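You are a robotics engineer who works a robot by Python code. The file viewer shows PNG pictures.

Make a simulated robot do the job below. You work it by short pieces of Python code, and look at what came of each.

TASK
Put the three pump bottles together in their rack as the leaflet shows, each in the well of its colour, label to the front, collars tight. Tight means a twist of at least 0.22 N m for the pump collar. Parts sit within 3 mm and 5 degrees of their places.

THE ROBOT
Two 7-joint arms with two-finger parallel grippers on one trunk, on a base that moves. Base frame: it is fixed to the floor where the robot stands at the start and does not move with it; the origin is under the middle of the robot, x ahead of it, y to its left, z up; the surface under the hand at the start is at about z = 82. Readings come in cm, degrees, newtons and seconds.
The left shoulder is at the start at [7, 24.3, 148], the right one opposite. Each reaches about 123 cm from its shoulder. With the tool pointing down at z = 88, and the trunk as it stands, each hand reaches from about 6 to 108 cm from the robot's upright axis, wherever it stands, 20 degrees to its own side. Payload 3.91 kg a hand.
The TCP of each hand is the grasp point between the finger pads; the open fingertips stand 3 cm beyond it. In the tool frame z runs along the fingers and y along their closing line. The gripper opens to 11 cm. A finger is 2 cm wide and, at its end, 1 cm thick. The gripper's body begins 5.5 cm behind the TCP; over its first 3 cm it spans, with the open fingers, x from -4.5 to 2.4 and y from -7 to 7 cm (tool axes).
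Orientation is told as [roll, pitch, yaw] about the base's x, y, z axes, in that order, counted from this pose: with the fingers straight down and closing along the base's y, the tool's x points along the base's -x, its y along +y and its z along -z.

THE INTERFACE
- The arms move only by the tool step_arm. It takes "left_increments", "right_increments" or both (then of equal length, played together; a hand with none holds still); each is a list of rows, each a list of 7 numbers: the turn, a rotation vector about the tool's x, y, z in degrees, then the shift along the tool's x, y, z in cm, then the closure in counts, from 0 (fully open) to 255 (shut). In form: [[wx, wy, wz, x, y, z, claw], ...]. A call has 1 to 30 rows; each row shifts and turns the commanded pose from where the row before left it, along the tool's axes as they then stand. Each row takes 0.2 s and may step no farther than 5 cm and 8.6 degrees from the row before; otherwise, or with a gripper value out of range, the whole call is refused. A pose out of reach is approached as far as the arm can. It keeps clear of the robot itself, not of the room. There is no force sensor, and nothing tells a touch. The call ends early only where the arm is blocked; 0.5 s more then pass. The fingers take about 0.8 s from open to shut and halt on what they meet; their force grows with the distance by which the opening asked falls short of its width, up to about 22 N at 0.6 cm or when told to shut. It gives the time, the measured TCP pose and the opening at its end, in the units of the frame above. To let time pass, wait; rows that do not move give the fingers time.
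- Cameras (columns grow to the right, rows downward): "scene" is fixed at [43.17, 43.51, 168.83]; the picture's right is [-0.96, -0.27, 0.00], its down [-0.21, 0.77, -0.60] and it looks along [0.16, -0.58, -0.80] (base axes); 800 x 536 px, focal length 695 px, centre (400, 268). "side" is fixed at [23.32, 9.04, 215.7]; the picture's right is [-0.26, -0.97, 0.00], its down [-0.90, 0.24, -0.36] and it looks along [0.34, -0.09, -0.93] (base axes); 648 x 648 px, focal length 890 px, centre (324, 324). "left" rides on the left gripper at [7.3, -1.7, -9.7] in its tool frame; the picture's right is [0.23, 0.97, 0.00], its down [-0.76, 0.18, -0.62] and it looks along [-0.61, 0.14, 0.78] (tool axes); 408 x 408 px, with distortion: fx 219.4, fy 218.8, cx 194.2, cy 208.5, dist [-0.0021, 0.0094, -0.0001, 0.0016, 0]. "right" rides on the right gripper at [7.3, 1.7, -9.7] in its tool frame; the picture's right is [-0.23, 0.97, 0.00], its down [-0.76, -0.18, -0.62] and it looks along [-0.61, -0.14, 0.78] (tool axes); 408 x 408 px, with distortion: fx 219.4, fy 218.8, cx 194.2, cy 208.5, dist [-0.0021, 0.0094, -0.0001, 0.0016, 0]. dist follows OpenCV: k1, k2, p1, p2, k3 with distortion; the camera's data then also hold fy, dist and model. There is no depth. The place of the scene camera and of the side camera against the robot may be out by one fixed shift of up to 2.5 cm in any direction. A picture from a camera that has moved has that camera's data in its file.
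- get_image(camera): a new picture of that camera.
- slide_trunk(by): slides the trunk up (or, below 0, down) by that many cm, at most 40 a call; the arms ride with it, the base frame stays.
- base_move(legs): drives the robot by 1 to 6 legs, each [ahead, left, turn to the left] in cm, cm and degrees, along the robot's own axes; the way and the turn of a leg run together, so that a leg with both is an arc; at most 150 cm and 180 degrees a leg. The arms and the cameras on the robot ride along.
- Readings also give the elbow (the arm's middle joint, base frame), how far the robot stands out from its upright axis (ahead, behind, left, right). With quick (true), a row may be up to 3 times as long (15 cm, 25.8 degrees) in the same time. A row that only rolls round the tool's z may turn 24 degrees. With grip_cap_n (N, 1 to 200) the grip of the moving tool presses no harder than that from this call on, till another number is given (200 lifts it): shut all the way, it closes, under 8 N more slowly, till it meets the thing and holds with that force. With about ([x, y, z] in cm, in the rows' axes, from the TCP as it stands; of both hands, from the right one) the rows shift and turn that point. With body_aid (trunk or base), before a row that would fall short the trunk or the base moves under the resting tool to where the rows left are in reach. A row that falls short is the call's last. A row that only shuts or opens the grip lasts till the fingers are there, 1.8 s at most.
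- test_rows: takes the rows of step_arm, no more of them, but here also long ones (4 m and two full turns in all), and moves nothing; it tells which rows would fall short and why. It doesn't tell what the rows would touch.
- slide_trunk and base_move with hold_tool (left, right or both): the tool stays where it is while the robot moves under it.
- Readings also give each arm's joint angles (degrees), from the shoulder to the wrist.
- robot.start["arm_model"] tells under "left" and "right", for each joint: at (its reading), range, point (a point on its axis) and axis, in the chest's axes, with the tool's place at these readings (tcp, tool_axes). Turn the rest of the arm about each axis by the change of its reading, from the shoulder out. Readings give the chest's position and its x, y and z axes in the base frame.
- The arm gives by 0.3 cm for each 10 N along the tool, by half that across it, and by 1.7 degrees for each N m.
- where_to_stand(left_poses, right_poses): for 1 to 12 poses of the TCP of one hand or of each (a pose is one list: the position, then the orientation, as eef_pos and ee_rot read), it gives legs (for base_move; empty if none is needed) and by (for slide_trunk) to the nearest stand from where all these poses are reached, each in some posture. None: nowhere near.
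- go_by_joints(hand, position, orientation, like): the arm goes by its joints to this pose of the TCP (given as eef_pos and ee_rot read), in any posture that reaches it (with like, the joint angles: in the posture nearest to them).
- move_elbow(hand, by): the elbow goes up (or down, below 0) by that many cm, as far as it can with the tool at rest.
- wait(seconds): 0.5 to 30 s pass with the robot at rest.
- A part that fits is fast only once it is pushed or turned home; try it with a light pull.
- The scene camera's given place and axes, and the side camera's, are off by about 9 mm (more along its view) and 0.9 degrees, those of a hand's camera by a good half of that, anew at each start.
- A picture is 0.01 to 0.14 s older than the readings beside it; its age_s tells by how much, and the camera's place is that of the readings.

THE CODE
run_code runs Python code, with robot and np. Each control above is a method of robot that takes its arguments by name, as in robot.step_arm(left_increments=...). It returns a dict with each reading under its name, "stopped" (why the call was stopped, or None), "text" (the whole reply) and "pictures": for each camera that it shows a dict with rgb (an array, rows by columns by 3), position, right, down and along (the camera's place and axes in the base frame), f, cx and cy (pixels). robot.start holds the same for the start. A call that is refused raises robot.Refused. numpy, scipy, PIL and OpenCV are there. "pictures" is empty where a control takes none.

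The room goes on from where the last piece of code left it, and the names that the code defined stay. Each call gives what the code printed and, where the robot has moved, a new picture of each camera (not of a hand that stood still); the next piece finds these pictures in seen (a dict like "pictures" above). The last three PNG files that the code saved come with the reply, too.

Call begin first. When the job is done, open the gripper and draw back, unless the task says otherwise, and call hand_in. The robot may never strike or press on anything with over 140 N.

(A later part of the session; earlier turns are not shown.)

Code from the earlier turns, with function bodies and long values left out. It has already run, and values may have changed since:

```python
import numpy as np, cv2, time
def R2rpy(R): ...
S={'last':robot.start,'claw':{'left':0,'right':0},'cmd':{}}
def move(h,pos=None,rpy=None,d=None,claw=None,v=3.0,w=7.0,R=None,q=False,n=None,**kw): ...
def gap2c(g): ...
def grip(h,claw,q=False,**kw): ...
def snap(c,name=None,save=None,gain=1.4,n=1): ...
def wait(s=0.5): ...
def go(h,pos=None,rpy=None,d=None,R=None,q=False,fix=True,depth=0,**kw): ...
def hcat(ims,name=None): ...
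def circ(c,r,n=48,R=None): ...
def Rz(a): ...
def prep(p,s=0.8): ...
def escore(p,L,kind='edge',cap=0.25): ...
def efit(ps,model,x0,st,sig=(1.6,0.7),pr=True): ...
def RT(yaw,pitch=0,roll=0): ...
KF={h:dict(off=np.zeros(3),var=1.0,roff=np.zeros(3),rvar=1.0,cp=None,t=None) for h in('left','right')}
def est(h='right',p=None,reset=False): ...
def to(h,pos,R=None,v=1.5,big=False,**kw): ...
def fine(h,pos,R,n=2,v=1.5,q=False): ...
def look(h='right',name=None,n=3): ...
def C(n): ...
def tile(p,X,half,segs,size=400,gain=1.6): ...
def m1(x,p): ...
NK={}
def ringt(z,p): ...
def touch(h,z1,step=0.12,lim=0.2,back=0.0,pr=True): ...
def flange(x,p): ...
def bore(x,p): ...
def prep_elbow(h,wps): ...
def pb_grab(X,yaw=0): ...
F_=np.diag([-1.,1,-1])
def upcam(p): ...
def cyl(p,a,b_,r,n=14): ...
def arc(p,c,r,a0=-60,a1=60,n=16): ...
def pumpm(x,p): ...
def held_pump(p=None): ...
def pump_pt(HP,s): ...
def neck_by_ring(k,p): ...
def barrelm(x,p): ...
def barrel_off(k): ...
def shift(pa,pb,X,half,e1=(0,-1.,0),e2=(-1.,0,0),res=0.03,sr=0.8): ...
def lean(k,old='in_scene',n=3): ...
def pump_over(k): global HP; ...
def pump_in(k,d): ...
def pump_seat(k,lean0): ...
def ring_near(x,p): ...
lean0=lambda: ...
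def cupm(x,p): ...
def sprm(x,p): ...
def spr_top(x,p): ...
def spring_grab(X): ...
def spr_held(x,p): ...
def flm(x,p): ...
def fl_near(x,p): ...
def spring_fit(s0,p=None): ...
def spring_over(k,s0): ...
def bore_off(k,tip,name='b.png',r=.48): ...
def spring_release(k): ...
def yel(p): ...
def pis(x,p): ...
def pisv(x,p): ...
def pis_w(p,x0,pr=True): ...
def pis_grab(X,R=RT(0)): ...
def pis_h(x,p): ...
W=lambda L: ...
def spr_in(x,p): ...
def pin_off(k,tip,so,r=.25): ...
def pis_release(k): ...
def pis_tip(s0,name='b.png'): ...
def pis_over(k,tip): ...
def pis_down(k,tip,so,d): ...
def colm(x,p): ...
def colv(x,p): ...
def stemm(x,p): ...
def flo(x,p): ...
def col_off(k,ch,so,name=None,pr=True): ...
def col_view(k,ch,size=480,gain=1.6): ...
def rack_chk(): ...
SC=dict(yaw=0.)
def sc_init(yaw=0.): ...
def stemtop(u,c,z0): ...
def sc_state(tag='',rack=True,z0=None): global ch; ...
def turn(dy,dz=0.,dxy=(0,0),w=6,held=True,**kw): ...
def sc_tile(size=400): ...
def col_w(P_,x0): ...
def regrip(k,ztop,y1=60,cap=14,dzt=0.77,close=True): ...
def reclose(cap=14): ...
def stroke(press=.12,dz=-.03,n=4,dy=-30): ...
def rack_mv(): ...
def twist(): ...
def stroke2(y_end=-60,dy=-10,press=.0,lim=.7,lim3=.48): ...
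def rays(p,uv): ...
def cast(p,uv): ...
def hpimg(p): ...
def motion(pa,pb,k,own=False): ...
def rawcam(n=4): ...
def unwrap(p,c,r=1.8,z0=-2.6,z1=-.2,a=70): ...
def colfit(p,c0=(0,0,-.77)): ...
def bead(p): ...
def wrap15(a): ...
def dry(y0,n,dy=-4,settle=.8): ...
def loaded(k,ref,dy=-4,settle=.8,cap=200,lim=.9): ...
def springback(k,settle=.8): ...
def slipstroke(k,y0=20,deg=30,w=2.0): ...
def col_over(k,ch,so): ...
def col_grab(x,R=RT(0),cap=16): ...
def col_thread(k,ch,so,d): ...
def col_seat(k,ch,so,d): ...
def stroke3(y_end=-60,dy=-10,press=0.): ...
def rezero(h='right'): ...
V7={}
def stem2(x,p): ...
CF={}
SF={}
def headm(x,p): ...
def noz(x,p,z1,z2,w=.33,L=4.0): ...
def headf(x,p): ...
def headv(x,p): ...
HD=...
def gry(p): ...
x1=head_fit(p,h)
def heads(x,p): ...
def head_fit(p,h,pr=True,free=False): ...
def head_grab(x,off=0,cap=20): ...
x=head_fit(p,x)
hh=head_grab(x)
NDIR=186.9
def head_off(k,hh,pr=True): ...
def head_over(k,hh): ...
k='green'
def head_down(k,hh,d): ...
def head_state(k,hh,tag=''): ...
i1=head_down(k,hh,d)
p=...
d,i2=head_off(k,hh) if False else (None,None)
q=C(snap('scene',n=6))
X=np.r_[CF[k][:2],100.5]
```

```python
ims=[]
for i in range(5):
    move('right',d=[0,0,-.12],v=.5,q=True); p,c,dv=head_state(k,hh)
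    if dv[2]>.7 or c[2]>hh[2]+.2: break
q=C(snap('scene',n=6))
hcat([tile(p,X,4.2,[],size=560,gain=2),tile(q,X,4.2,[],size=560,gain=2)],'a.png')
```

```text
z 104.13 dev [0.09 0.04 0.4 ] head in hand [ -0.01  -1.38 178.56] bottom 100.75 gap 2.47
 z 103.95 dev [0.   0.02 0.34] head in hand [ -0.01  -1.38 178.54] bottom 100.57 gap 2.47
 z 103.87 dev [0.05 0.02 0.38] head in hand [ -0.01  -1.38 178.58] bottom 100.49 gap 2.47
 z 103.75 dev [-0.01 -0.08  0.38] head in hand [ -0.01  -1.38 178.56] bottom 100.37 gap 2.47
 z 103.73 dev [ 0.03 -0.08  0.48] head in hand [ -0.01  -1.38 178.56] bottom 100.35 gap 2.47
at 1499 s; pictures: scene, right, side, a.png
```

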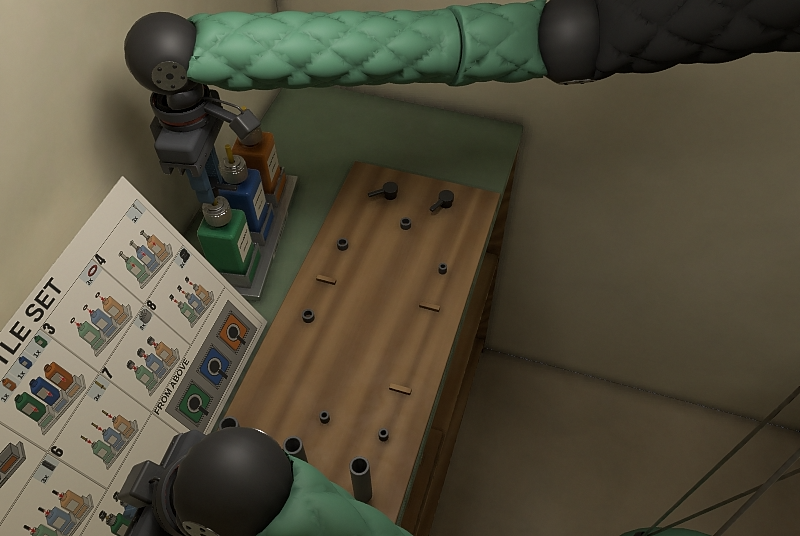

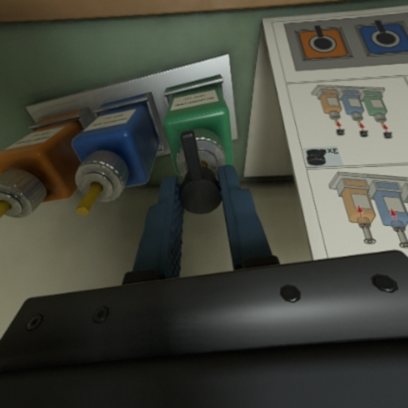

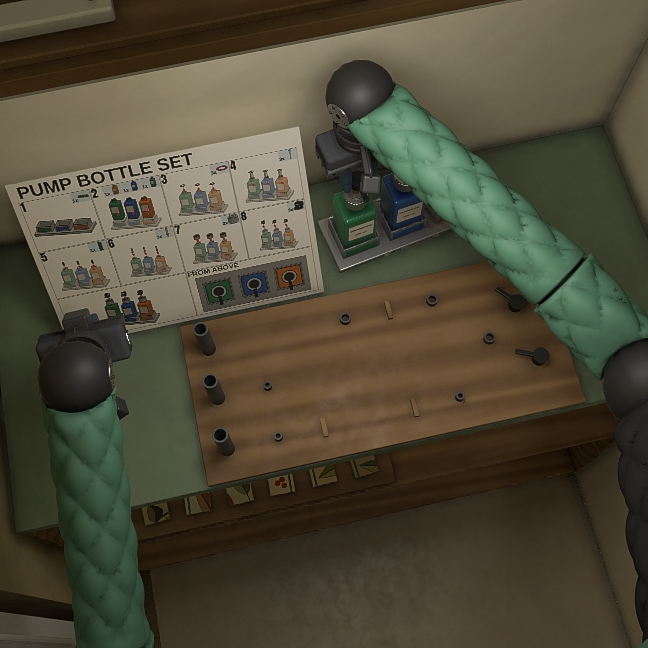

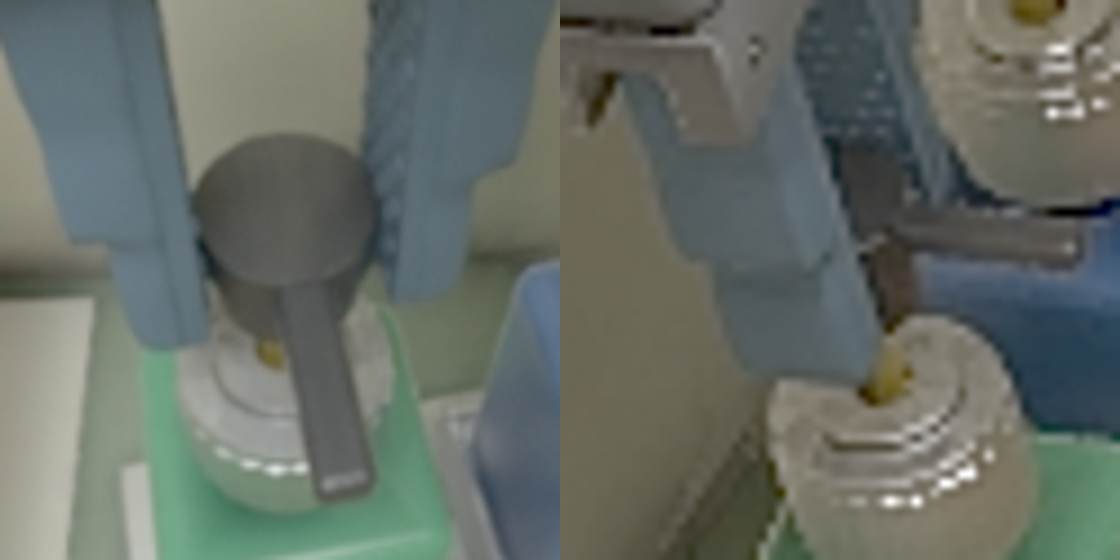

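```python
for i in range(8):
    move('right',d=[0,0,-.12],v=.5,q=True); p,c,dv=head_state(k,hh)
    if dv[2]>.72 or c[2]>hh[2]+.2: break
q=C(snap('scene',n=6))
hcat([tile(p,X,4.2,[],size=560,gain=2),tile(q,X,4.2,[],size=560,gain=2)],'a.png')
```

```text
z 103.71 dev [-0.05 -0.05  0.57] head in hand [ -0.02  -1.38 178.53] bottom 100.33 gap 2.47
 z 103.74 dev [-0.06  0.06  0.72] head in hand [ -0.01  -1.38 178.55] bottom 100.36 gap 2.47
at 1500 s; pictures: scene, side, a.png
```

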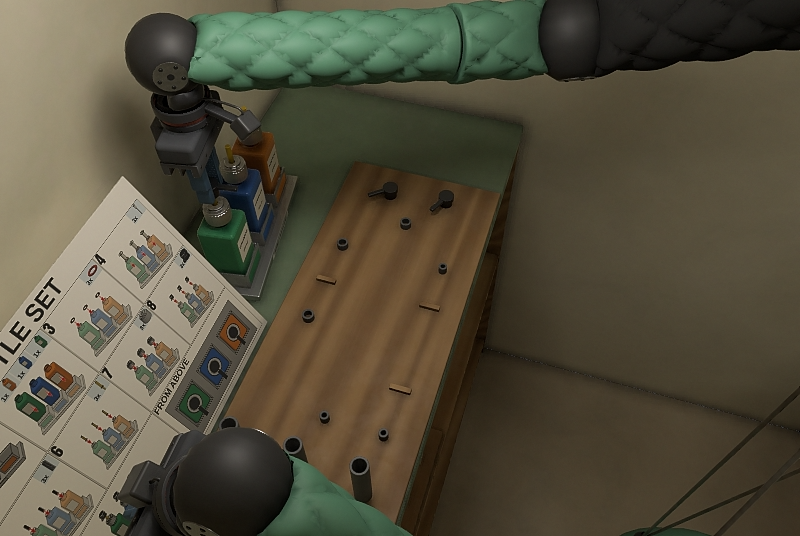

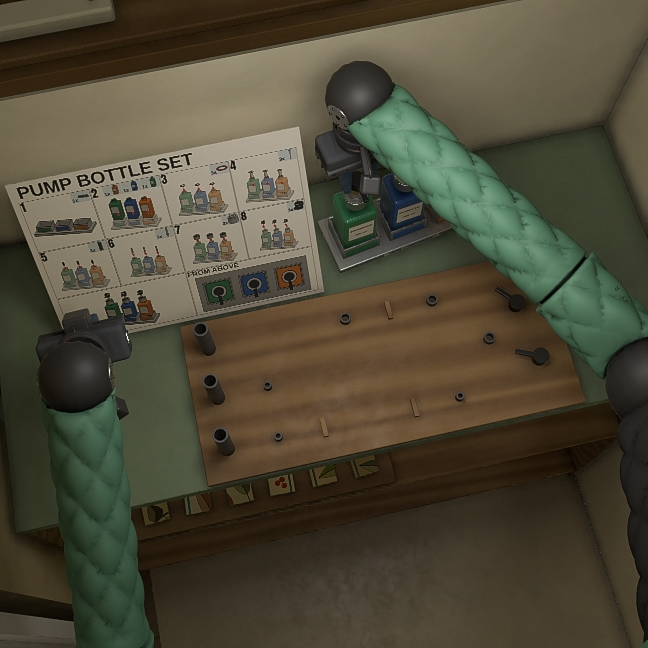

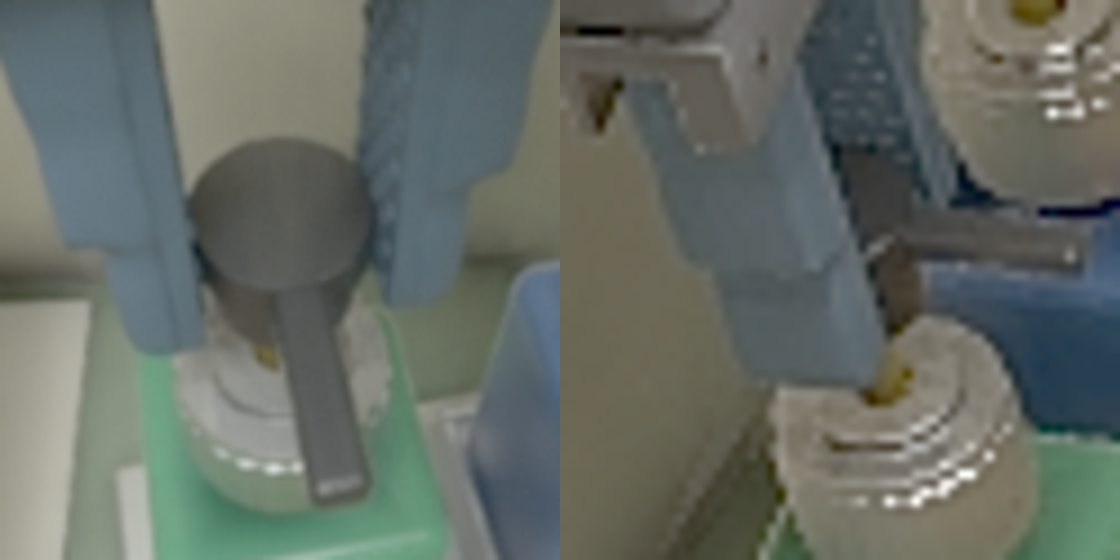

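```python
def lift_of(q0,q,k):
    "rise of the bottle, from its label side in the scene picture"
    X=np.r_[NK[k][:2],92.5]+Rz(7.9)@[-2.8,0,0]; e1=Rz(7.9)@[0,-1,0]
    s,sc=shift(q0,q,X,(2.9,2.4),e1=e1,e2=(0,0,-1.),sr=1.2); return round(float(s[2]),2),sc
q0=V7['sc']
for dz in(.35,.35,.15,.15,.15,.15):
    move('right',d=[0,0,dz],v=.4,q=True); p,c,dv=head_state(k,hh); q=C(snap('scene',n=3)); l=lift_of(q0,q,k); print('   bottle rise',l)
    if l[0]>.15: break
hcat([tile(p,X,4.2,[],size=560,gain=2),tile(q,X-[0,0,4],8,[],size=560,gain=2),tile(q0,X-[0,0,4],8,[],size=560,gain=2)],'a.png')
```

```text
z 103.65 dev [-0.05  0.04  0.29] head in hand [ -0.01  -1.38 178.57] bottom 100.28 gap 2.47
   bottle rise (0.01, 0.98)
 z 103.68 dev [-0.07  0.02 -0.04] head in hand [ -0.01  -1.38 178.56] bottom 100.30 gap 2.47
   bottle rise (0.01, 0.98)
 z 103.75 dev [-0.09 -0.06 -0.11] head in hand [ -0.01  -1.38 178.54] bottom 100.37 gap 2.47
   bottle rise (0.0, 0.98)
 z 103.91 dev [-0.01  0.03 -0.11] head in hand [ -0.01  -1.38 178.54] bottom 100.53 gap 2.47
   bottle rise (0.04, 0.96)
 z 104.01 dev [-0.09 -0.   -0.16] head in hand [ -0.01  -1.38 178.57] bottom 100.63 gap 2.47
   bottle rise (0.15, 0.93)
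 z 104.27 dev [-0.08 -0.08 -0.04] head in hand [ -0.01  -1.38 178.55] bottom 100.89 gap 2.47
   bottle rise (0.32, 0.89)
at 1503 s; pictures: scene, right, side, a.png
```

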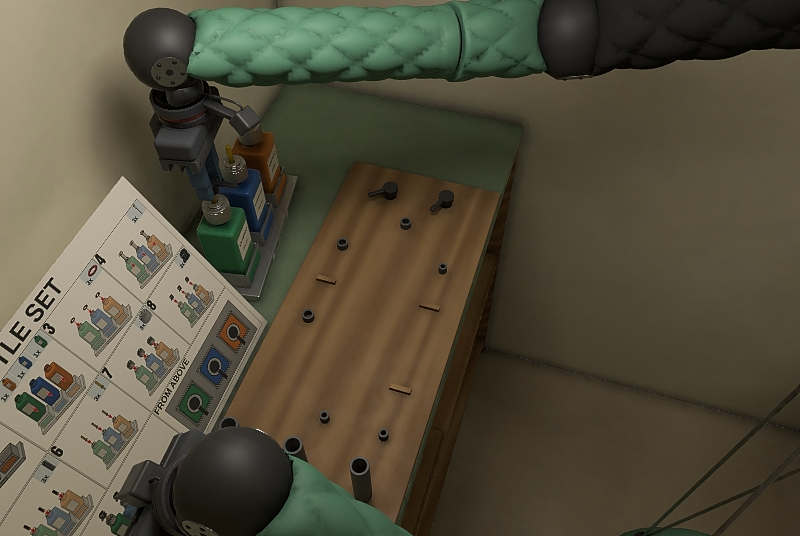

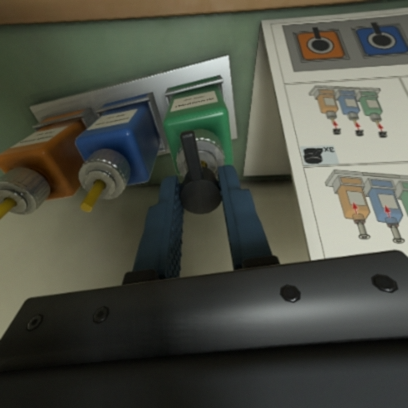

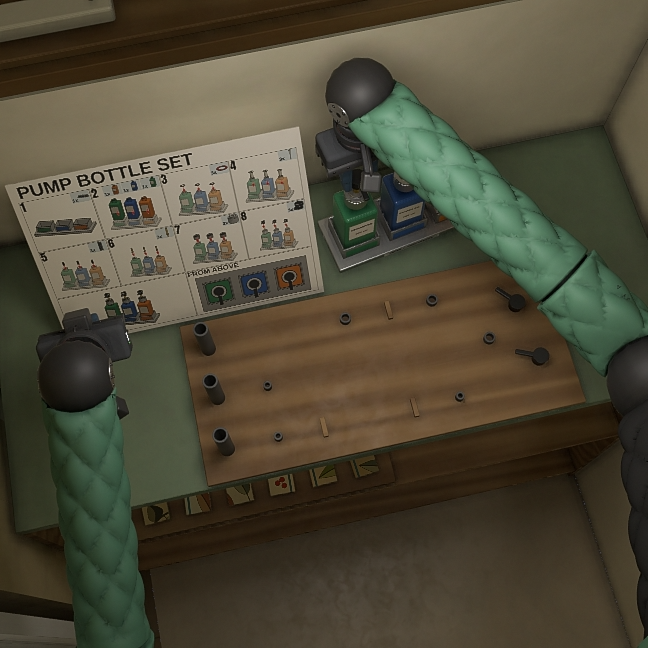

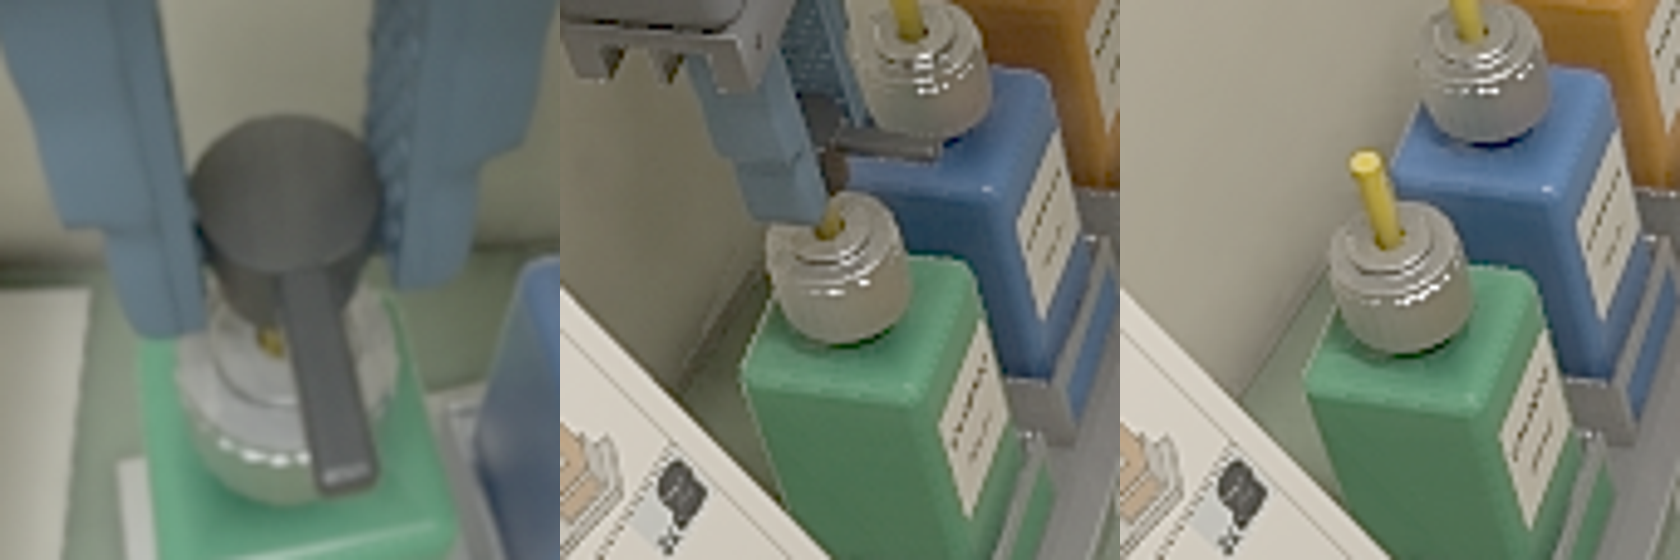

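```python
def head_release(k,hh):
    for i in range(7):
        move('right',d=[0,0,-.15],v=.4,q=True); p,c,dv=head_state(k,hh)
        if dv[2]>.2: break
    move('right',d=[0,0,dv[2]-.05],q=True); l=lift_of(V7['sc'],C(snap('scene',n=3)),k); print('rise',l)
    grip('right',gap2c(3.0),q=True); grip('right',gap2c(4.2),q=True); wait(.6); est(reset=True); p1=look('right','hf1_'+k,n=6)
    move('right',d=[0,0,3.2],v=1,q=True); est(); p2=look('right','hf2_'+k,n=6)
    cp=S['cmd']['right'][0]; go('right',[cp[0]-10,cp[1]-1,107],[0,-15,0],v=2.5,q=True); est(); p3=look('right','hf3_'+k,n=6); q=C(snap('scene','hf4_'+k,n=6))
    x=efit([p1,p2,p3,q],heads,[*SF[k][:2],102.3,NDIR,.36,1.26],[.05,.05,.06,1,0,0],sig=(1.4,.8)); print('head - stem',x[:2]-SF[k][:2])
    hcat([tile(p,np.r_[x[:2],100.5]-[.8,0,0],4.6,[L for L,_ in heads(x,p)],size=450,gain=2) for p in(p1,p2,p3,q)],'a.png'); return x
HF={}; HF[k]=head_release(k,hh)
```

```text
z 104.16 dev [-0.04 -0.14 -0.  ] head in hand [ -0.01  -1.38 178.57] bottom 100.79 gap 2.47
 z 103.99 dev [-0.08 -0.06 -0.02] head in hand [ -0.02  -1.38 178.52] bottom 100.61 gap 2.47
 z 103.88 dev [-0.1  -0.06  0.02] head in hand [ -0.01  -1.38 178.56] bottom 100.50 gap 2.47
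 z 103.65 dev [-0.11 -0.06 -0.07] head in hand [ -0.01  -1.38 178.57] bottom 100.27 gap 2.47
 z 103.64 dev [-0.12 -0.07  0.07] head in hand [ -0.01  -1.38 178.57] bottom 100.26 gap 2.47
 z 103.63 dev [-0.11 -0.07  0.21] head in hand [ -0.01  -1.38 178.53] bottom 100.24 gap 2.47
rise (0.06, 0.87)
[ 87.07 -10.62 102.22 186.93   0.36   1.26] score 2.006
head - stem [-0.04 -0.03]
at 1511 s; pictures: scene, right, side, a.png
```

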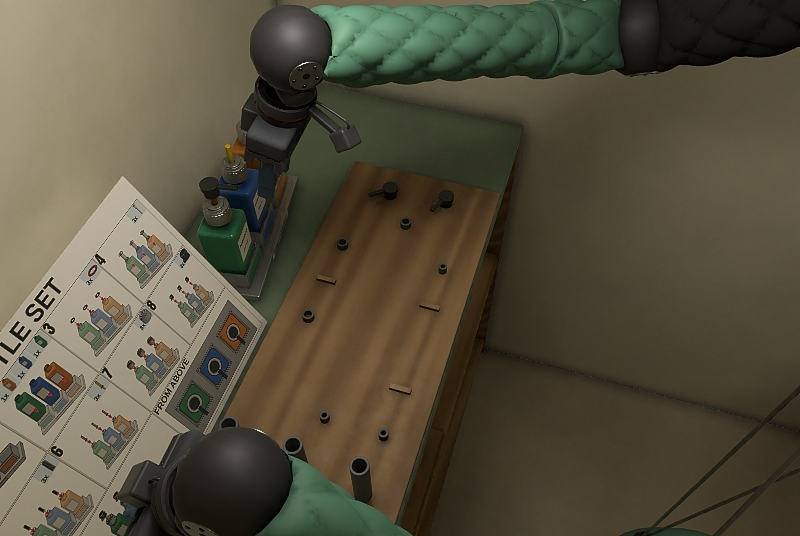

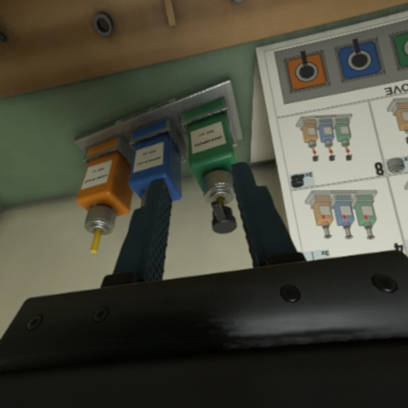

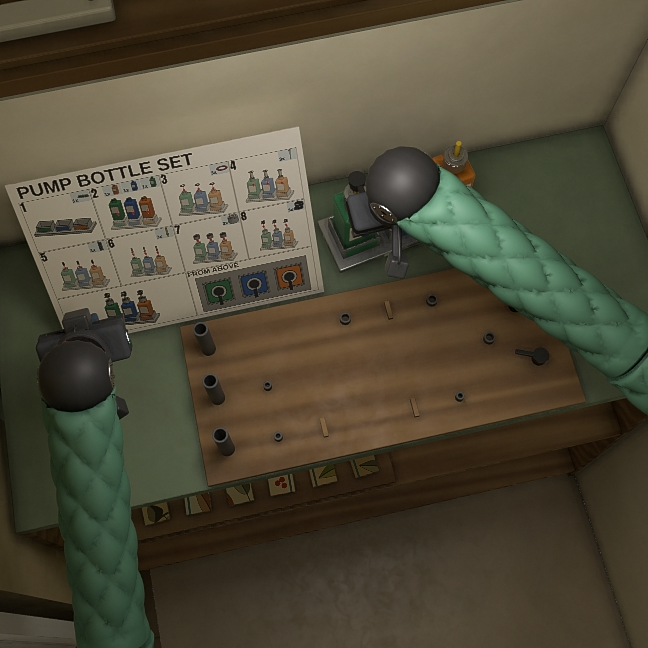

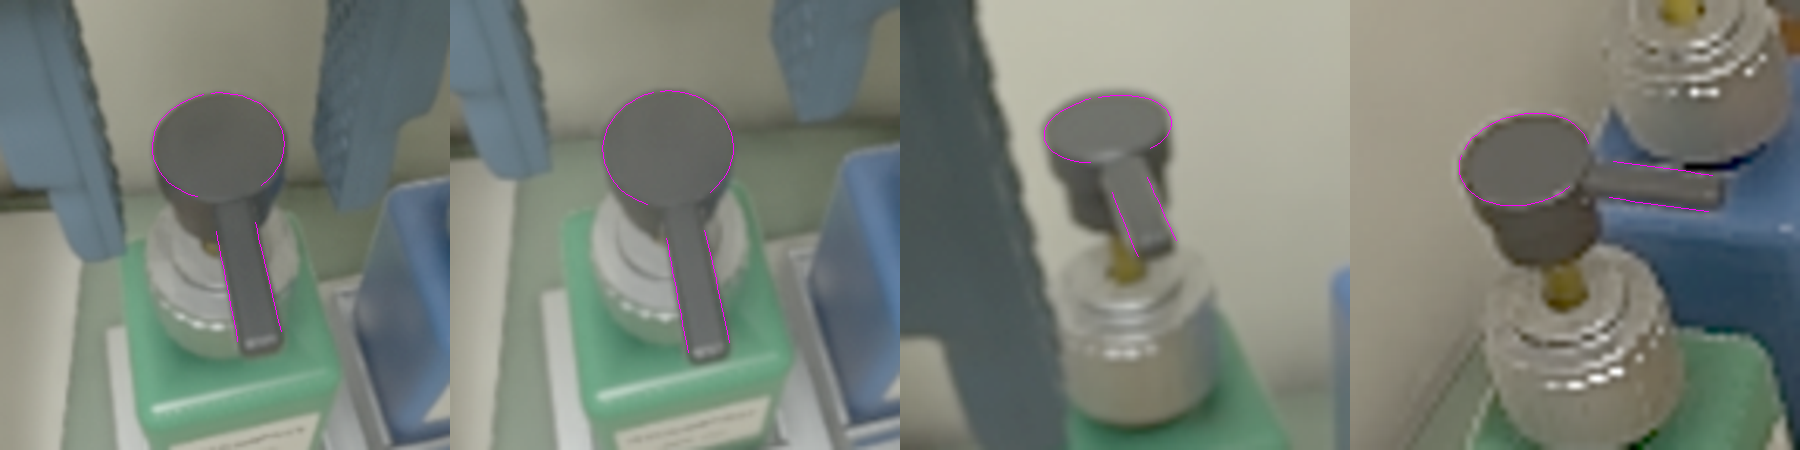

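```python
h=HD[2]; off=15; yw=h[3]-180+off; grip('right',gap2c(3.8),q=True)
go('right',[68,-22,97],[0,0,-30],v=2.5,q=True)
go('right',[62,-30,91],[0,0,-75],v=2.5)
go('right',[h[0],h[1],89.2],[0,0,yw],v=2.5); est(); rezero(); fine('right',[h[0],h[1],88.8],RT(yw))
p=look(n=6); x=head_fit(p,h)
hcat([tile(f(p),x[:3]-[0,0,.5],4.2,[L for L,_ in heads(x,p)],size=600,gain=g) for f,g in((gry,1),(lambda p:p,2.6))],'b.png')
```

```text
t=1516.4 right pos [ 61.87 -29.86  91.36] rot [ -0.4   0.1 -75.1] gap 3.78 | err [-0.13  0.14  0.36] [-0.   0.4 -0.1] | j [7, 29, -8, 103, 30, -105, 88] elb [13, -39, 101]
t=1517.7 right pos [ 58.95 -33.    89.58] rot [  -0.3    0.1 -103.5] gap 3.78 | err [-0.09 -0.14  0.38] [ 0.2  0.3 -0.1] | j [3, 24, 1, 104, 25, -106, 108] elb [9, -36, 99]
fine tool [ 59.05 -32.9   88.82] [  -0.07    0.01 -103.49] err [ 0.01 -0.04  0.02] [ 0.02  0.06 -0.13] off [ 0.04  0.01 -0.05] j [3, 24, 1, 103, 25, -105, 108] elb [  9. -35.  99.]
[ 58.61 -32.91  85.05  51.05   0.36   1.26] score 1.535
at 1519 s; pictures: scene, right, side, b.png
```

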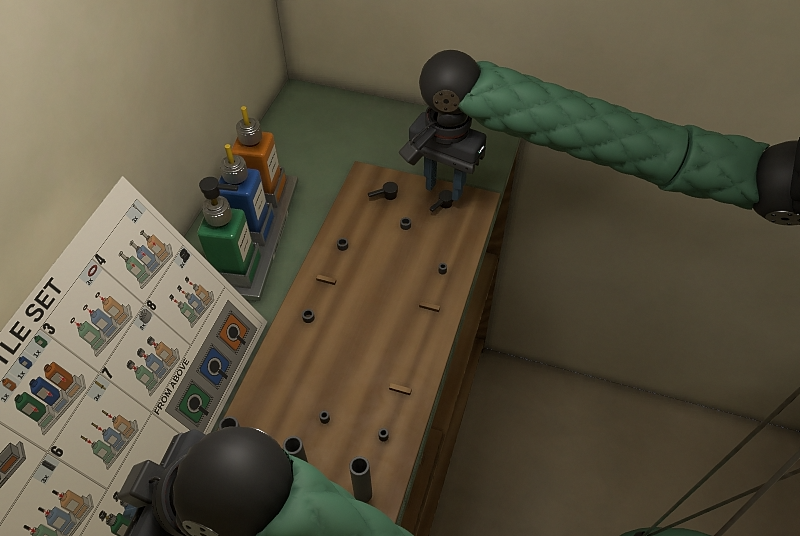

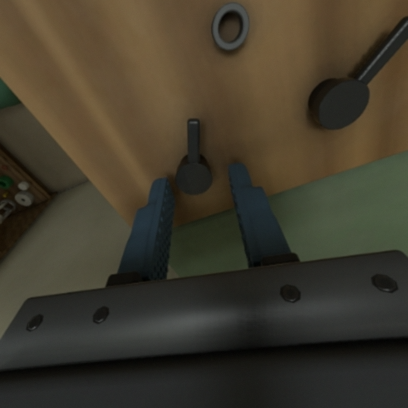

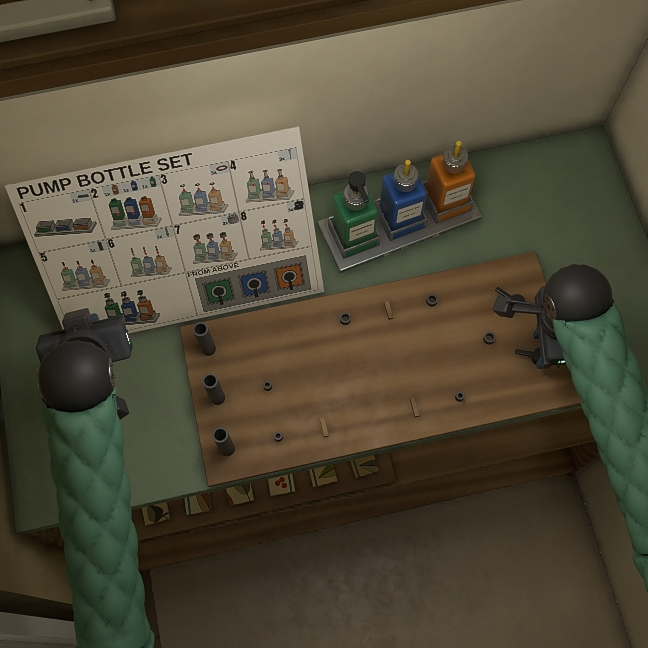

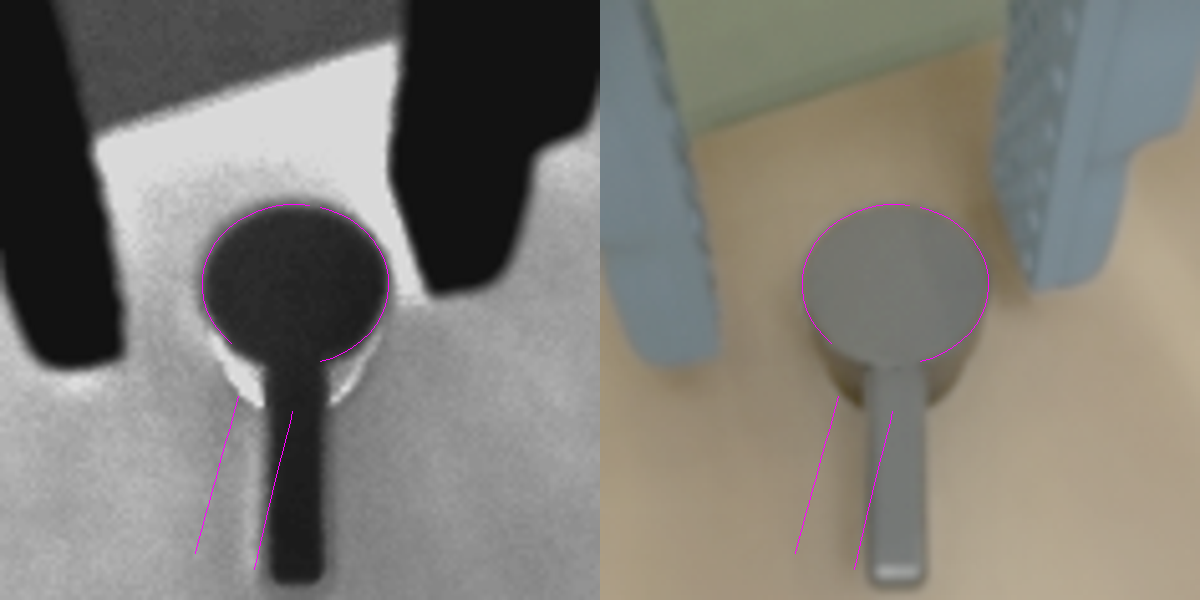

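```python
x=head_fit(p,np.r_[x[:3],64]); x1h=head_fit(p,[68.1,-32.3,85.05,39]); print(x1h)
hcat([tile(p,xx[:3]-[0,0,.5],4.4,[L for L,_ in heads(xx,p)],size=500,gain=2.6) for xx in(x,x1h)],'b.png')
assert abs(x[3]-63)<5
hh=head_grab(x,off=13)
```

```text
[ 58.61 -32.9   85.05  64.09   0.36   1.26] score 2.328
[ 68.05 -32.26  85.05  34.53   0.36   1.26] score 2.245
[ 68.05 -32.26  85.05  34.53   0.36   1.26]
[ 58.67 -32.97  85.05  64.02   0.36   1.26] score 2.254
fine tool [ 58.63 -32.92  86.44] [   0.13    0.02 -102.72] err [-0.02  0.02 -0.06] [-0.01 -0.13  0.2 ] off [ 0.06  0.04 -0.13] j [2, 24, 0, 102, 24, -102, 107] elb [  9. -35.  99.]
[ 58.7  -32.96  85.05  63.8    0.36   1.26] score 2.232
fine tool [ 58.69 -33.    86.47] [   0.06    0.03 -103.07] err [-0.   -0.04 -0.03] [ 0.01 -0.06 -0.15] off [ 0.02  0.03 -0.1 ] j [2, 24, 1, 101, 24, -102, 107] elb [  9. -35.  99.]
[ 58.67 -32.93  85.05  64.1    0.36   1.26] score 2.259
head in tool frame before [ -0.06  -0.03  -1.42 167.16]
t=1523.2 right pos [ 58.87 -33.16  86.45] rot [   0.     0.1 -103.1] gap 2.44 | err [ 0.21 -0.12 -0.12] [ 0.1  0.2 -0.1] | j [2, 23, 1, 101, 24, -102, 107] elb [8, -35, 98]
gap 2.44 gap 2.44 gap 2.44 [ -0.05   0.    -1.42 168.15   0.36   1.26] score 1.978
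gap 2.44
[ -0.07   0.03  -1.42 168.54   0.36   1.26] score 1.966
at 1527 s; pictures: scene, right, side, b.png, a.png
```

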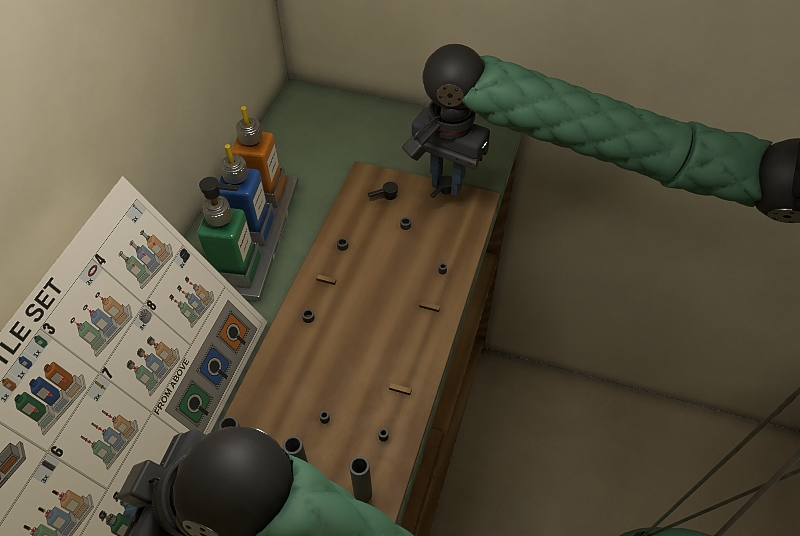

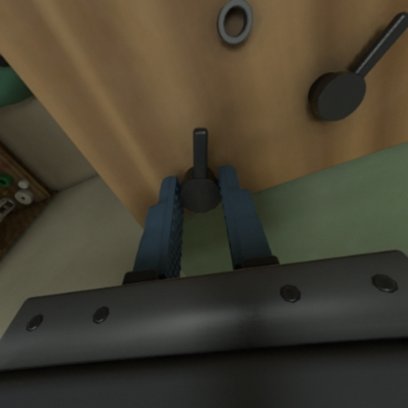

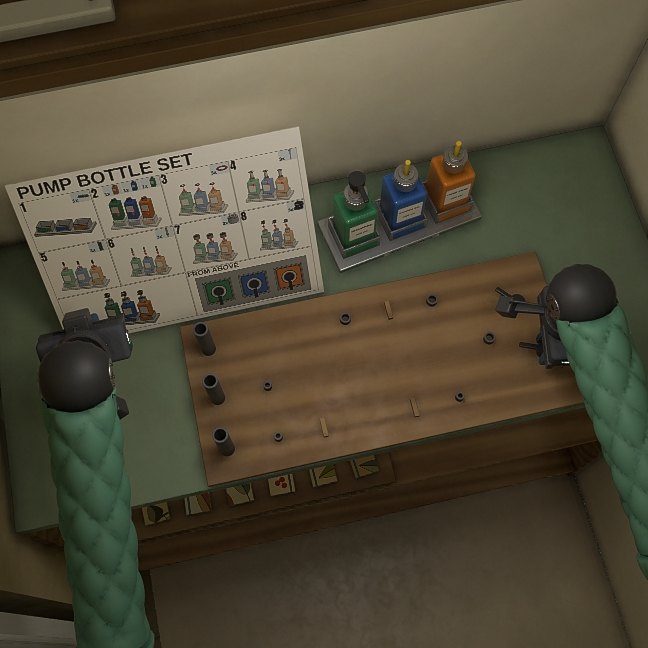

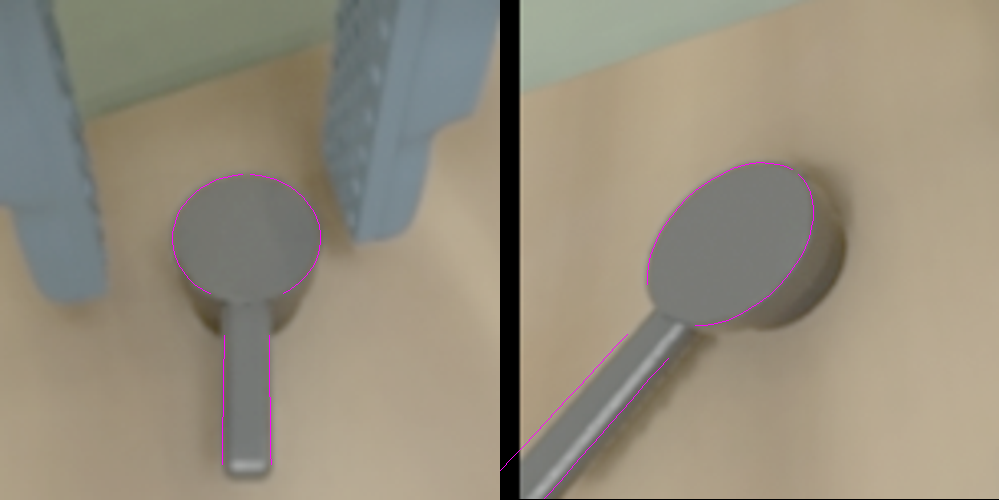

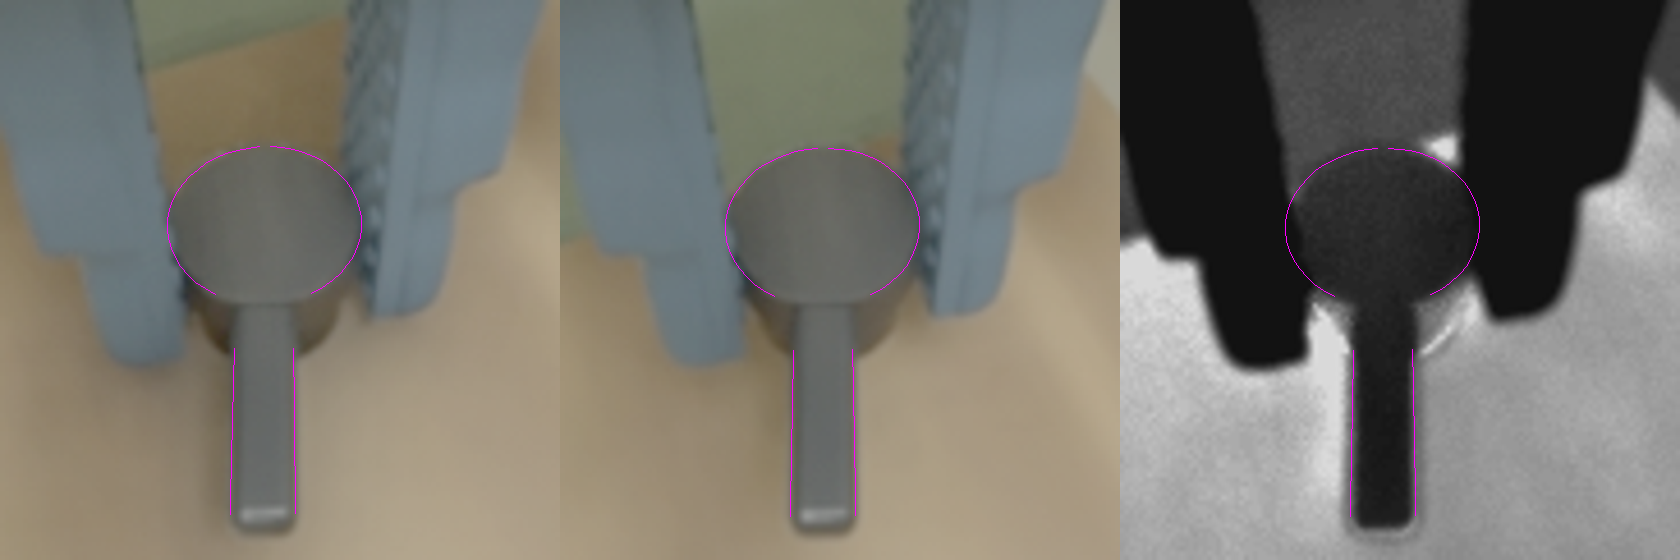

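```python
def head_off(k,hh,pr=True):
    p=look(n=6); t,Rt=p['tool']; u=upcam(p); c=efit([u],heads,hh,[.03,.03,0,.8,0,0],sig=(1.,.7),pr=False); cw=t+Rt@F_@hh[:3]
    zb=cw[2]-2.0; ang=110 if zb>102.5 else 95
    m=lambda x,p:[(arc(p,np.array(x[:3])-[0,0,.3],1.78,-ang,ang,36),'edge'),(arc(p,x[:3],1.13,-ang+15,ang-15,24),'edge')]
    c0=np.r_[CF[k][:2],98.32]; qq=prep(dict(p),.7); best=None
    for dx in(-.1,0,.1):
        f=efit([p],m,c0+[dx,0,0],[.04,.04,0],sig=(.8,.7),pr=False); sc=sum(escore(qq,L) for L,_ in m(f,qq))-1.5*np.sum((f-c0)**2)
        if best is None or sc>best[0]: best=(sc,f)
    f=best[1]; so=SF[k][:2]-CF[k][:2]; d=f[:2]+so-cw[:2]
    if pr: print('head in hand',c[:4],'bottom z',round(zb,2),'collar-CF',(f-c0)[:2],'stem-socket',d,'nozzle',round((R2rpy(Rt)[2]+hh[3]),1))
    q=C(snap('scene',n=6)); X=np.r_[c0[:2],(cw[2]+98)/2]
    return np.clip(d,-.15,.15),hcat([tile(p,X,4.2,[L for L,_ in m(f,p)]+[circ(cw,1.26),circ(np.r_[f[:2]+so,101.37],.39)],size=480,gain=2),tile(q,X,4.2,[],size=480,gain=2)])
k='blue'; hh[:2]=[-0.04,0.0]; hh[3]=168.1
go('right',[63,-26,92],[0,0,-70],v=2,q=True); go('right',[70,-21,96],[0,0,-25],v=2,q=True)
d=head_over(k,hh)
```

```text
fine tool [ 88.33 -18.86 107.73] [-0.    0.07 18.81] err [-0.   -0.03 -0.07] [-0.03  0.06  0.01] off [ 0.11 -0.08 -0.16] j [48, 28, -38, 76, 47, -104, 6] elb [ 42. -37. 118.]
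head in hand [ -0.09   0.01  -1.42 168.04] bottom z 104.3 collar-CF [-0.02  0.04] stem-socket [-0.02  0.07] nozzle 186.9
head in hand [ -0.08   0.    -1.42 168.07] bottom z 102.14 collar-CF [-0.06 -0.02] stem-socket [-0.01 -0.02] nozzle 186.9
at 1536 s; pictures: scene, right, side, b.png
```

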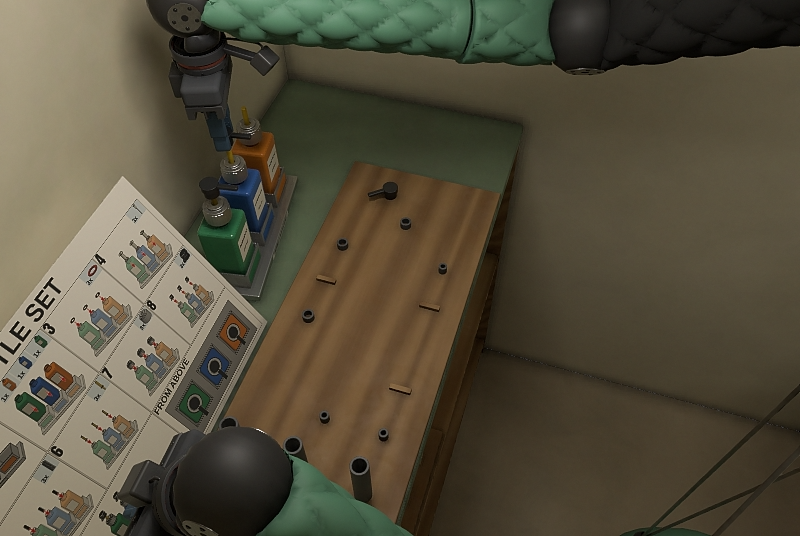

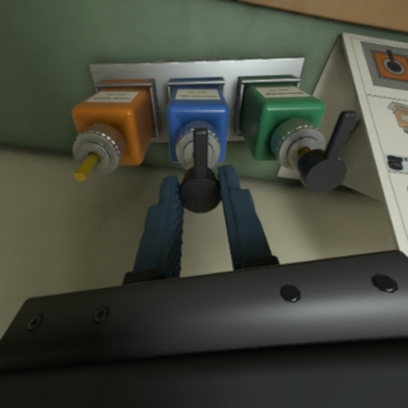

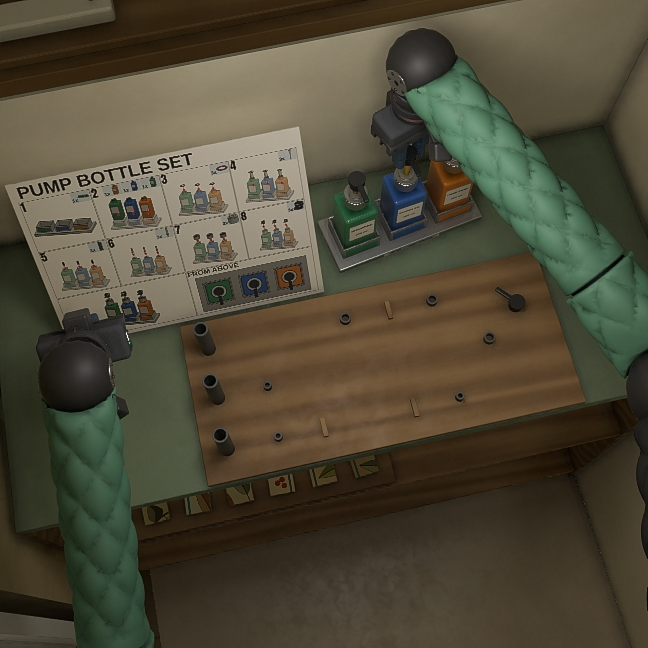

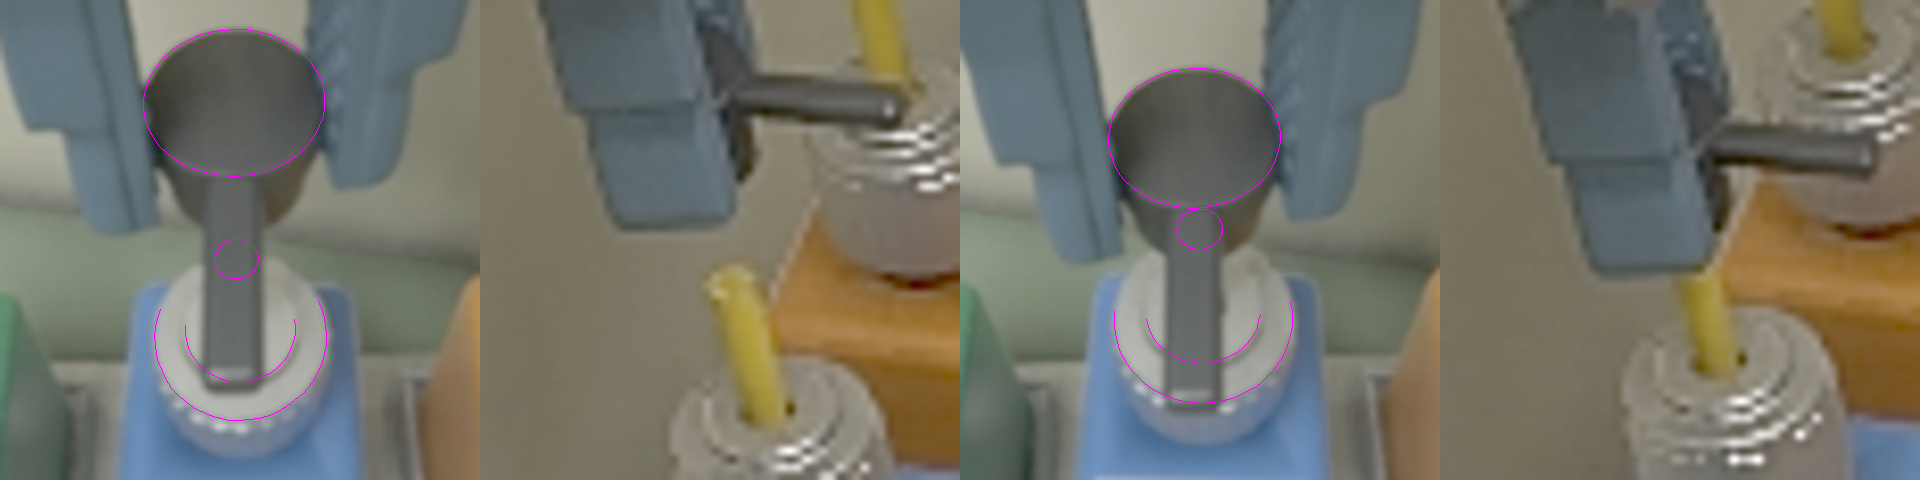

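```python
def head_push(k,hh,d):
    i1=head_down(k,hh,d)
    for i in range(18):
        move('right',d=[0,0,-.15],v=.5,q=True); p,c,dv=head_state(k,hh); zb=p['tool'][0][2]+c[2]-2
        if dv[2]>.68 or c[2]>hh[2]+.2 or (dv[2]>.25 and zb>101.12): break
    q=C(snap('scene',n=6)); X=np.r_[CF[k][:2],100.5]
    hcat([i1,tile(p,X,4.2,[],size=480,gain=2),tile(q,X,4.2,[],size=480,gain=2)],'a.png'); return zb,dv
hh[0]=-.07
zb,dv=head_push(k,hh,d+[.02,0])
```

```text
head in hand [ -0.08   0.    -1.42 168.04] bottom z 101.71 collar-CF [-0.06 -0.  ] stem-socket [ 0.06 -0.02] nozzle 186.9
head in hand [ -0.08   0.    -1.42 168.01] bottom z 101.48 collar-CF [-0.04  0.02] stem-socket [0.02 0.02] nozzle 187.0
 z 104.68 dev [0.03 0.12 0.03] head in hand [  0.    -1.42 168.06] bottom 101.25 gap 2.44
 z 104.62 dev [0.02 0.09 0.12] head in hand [  0.    -1.42 168.07] bottom 101.20 gap 2.44
 z 104.59 dev [0.06 0.08 0.24] head in hand [  0.    -1.43 168.02] bottom 101.16 gap 2.44
 z 104.41 dev [-0.    0.07  0.21] head in hand [  0.    -1.42 168.04] bottom 100.99 gap 2.44
 z 104.36 dev [-0.    0.12  0.32] head in hand [  0.    -1.42 168.03] bottom 100.94 gap 2.44
 z 104.24 dev [-0.03  0.11  0.34] head in hand [  0.    -1.43 168.04] bottom 100.81 gap 2.44
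 z 103.99 dev [0.08 0.02 0.24] head in hand [  0.    -1.43 168.04] bottom 100.56 gap 2.44
 z 103.85 dev [0.06 0.03 0.26] head in hand [  0.    -1.43 168.04] bottom 100.43 gap 2.44
 z 103.84 dev [0.08 0.02 0.39] head in hand [  0.    -1.43 168.06] bottom 100.41 gap 2.44
 z 103.81 dev [0.07 0.08 0.51] head in hand [  0.    -1.43 168.07] bottom 100.38 gap 2.44
 z 103.74 dev [0.03 0.09 0.59] head in hand [  0.    -1.43 168.09] bottom 100.31 gap 2.44
 z 103.73 dev [0.08 0.09 0.73] head in hand [  0.01  -1.43 168.1 ] bottom 100.30 gap 2.44
at 1544 s; pictures: scene, right, side, a.png
```

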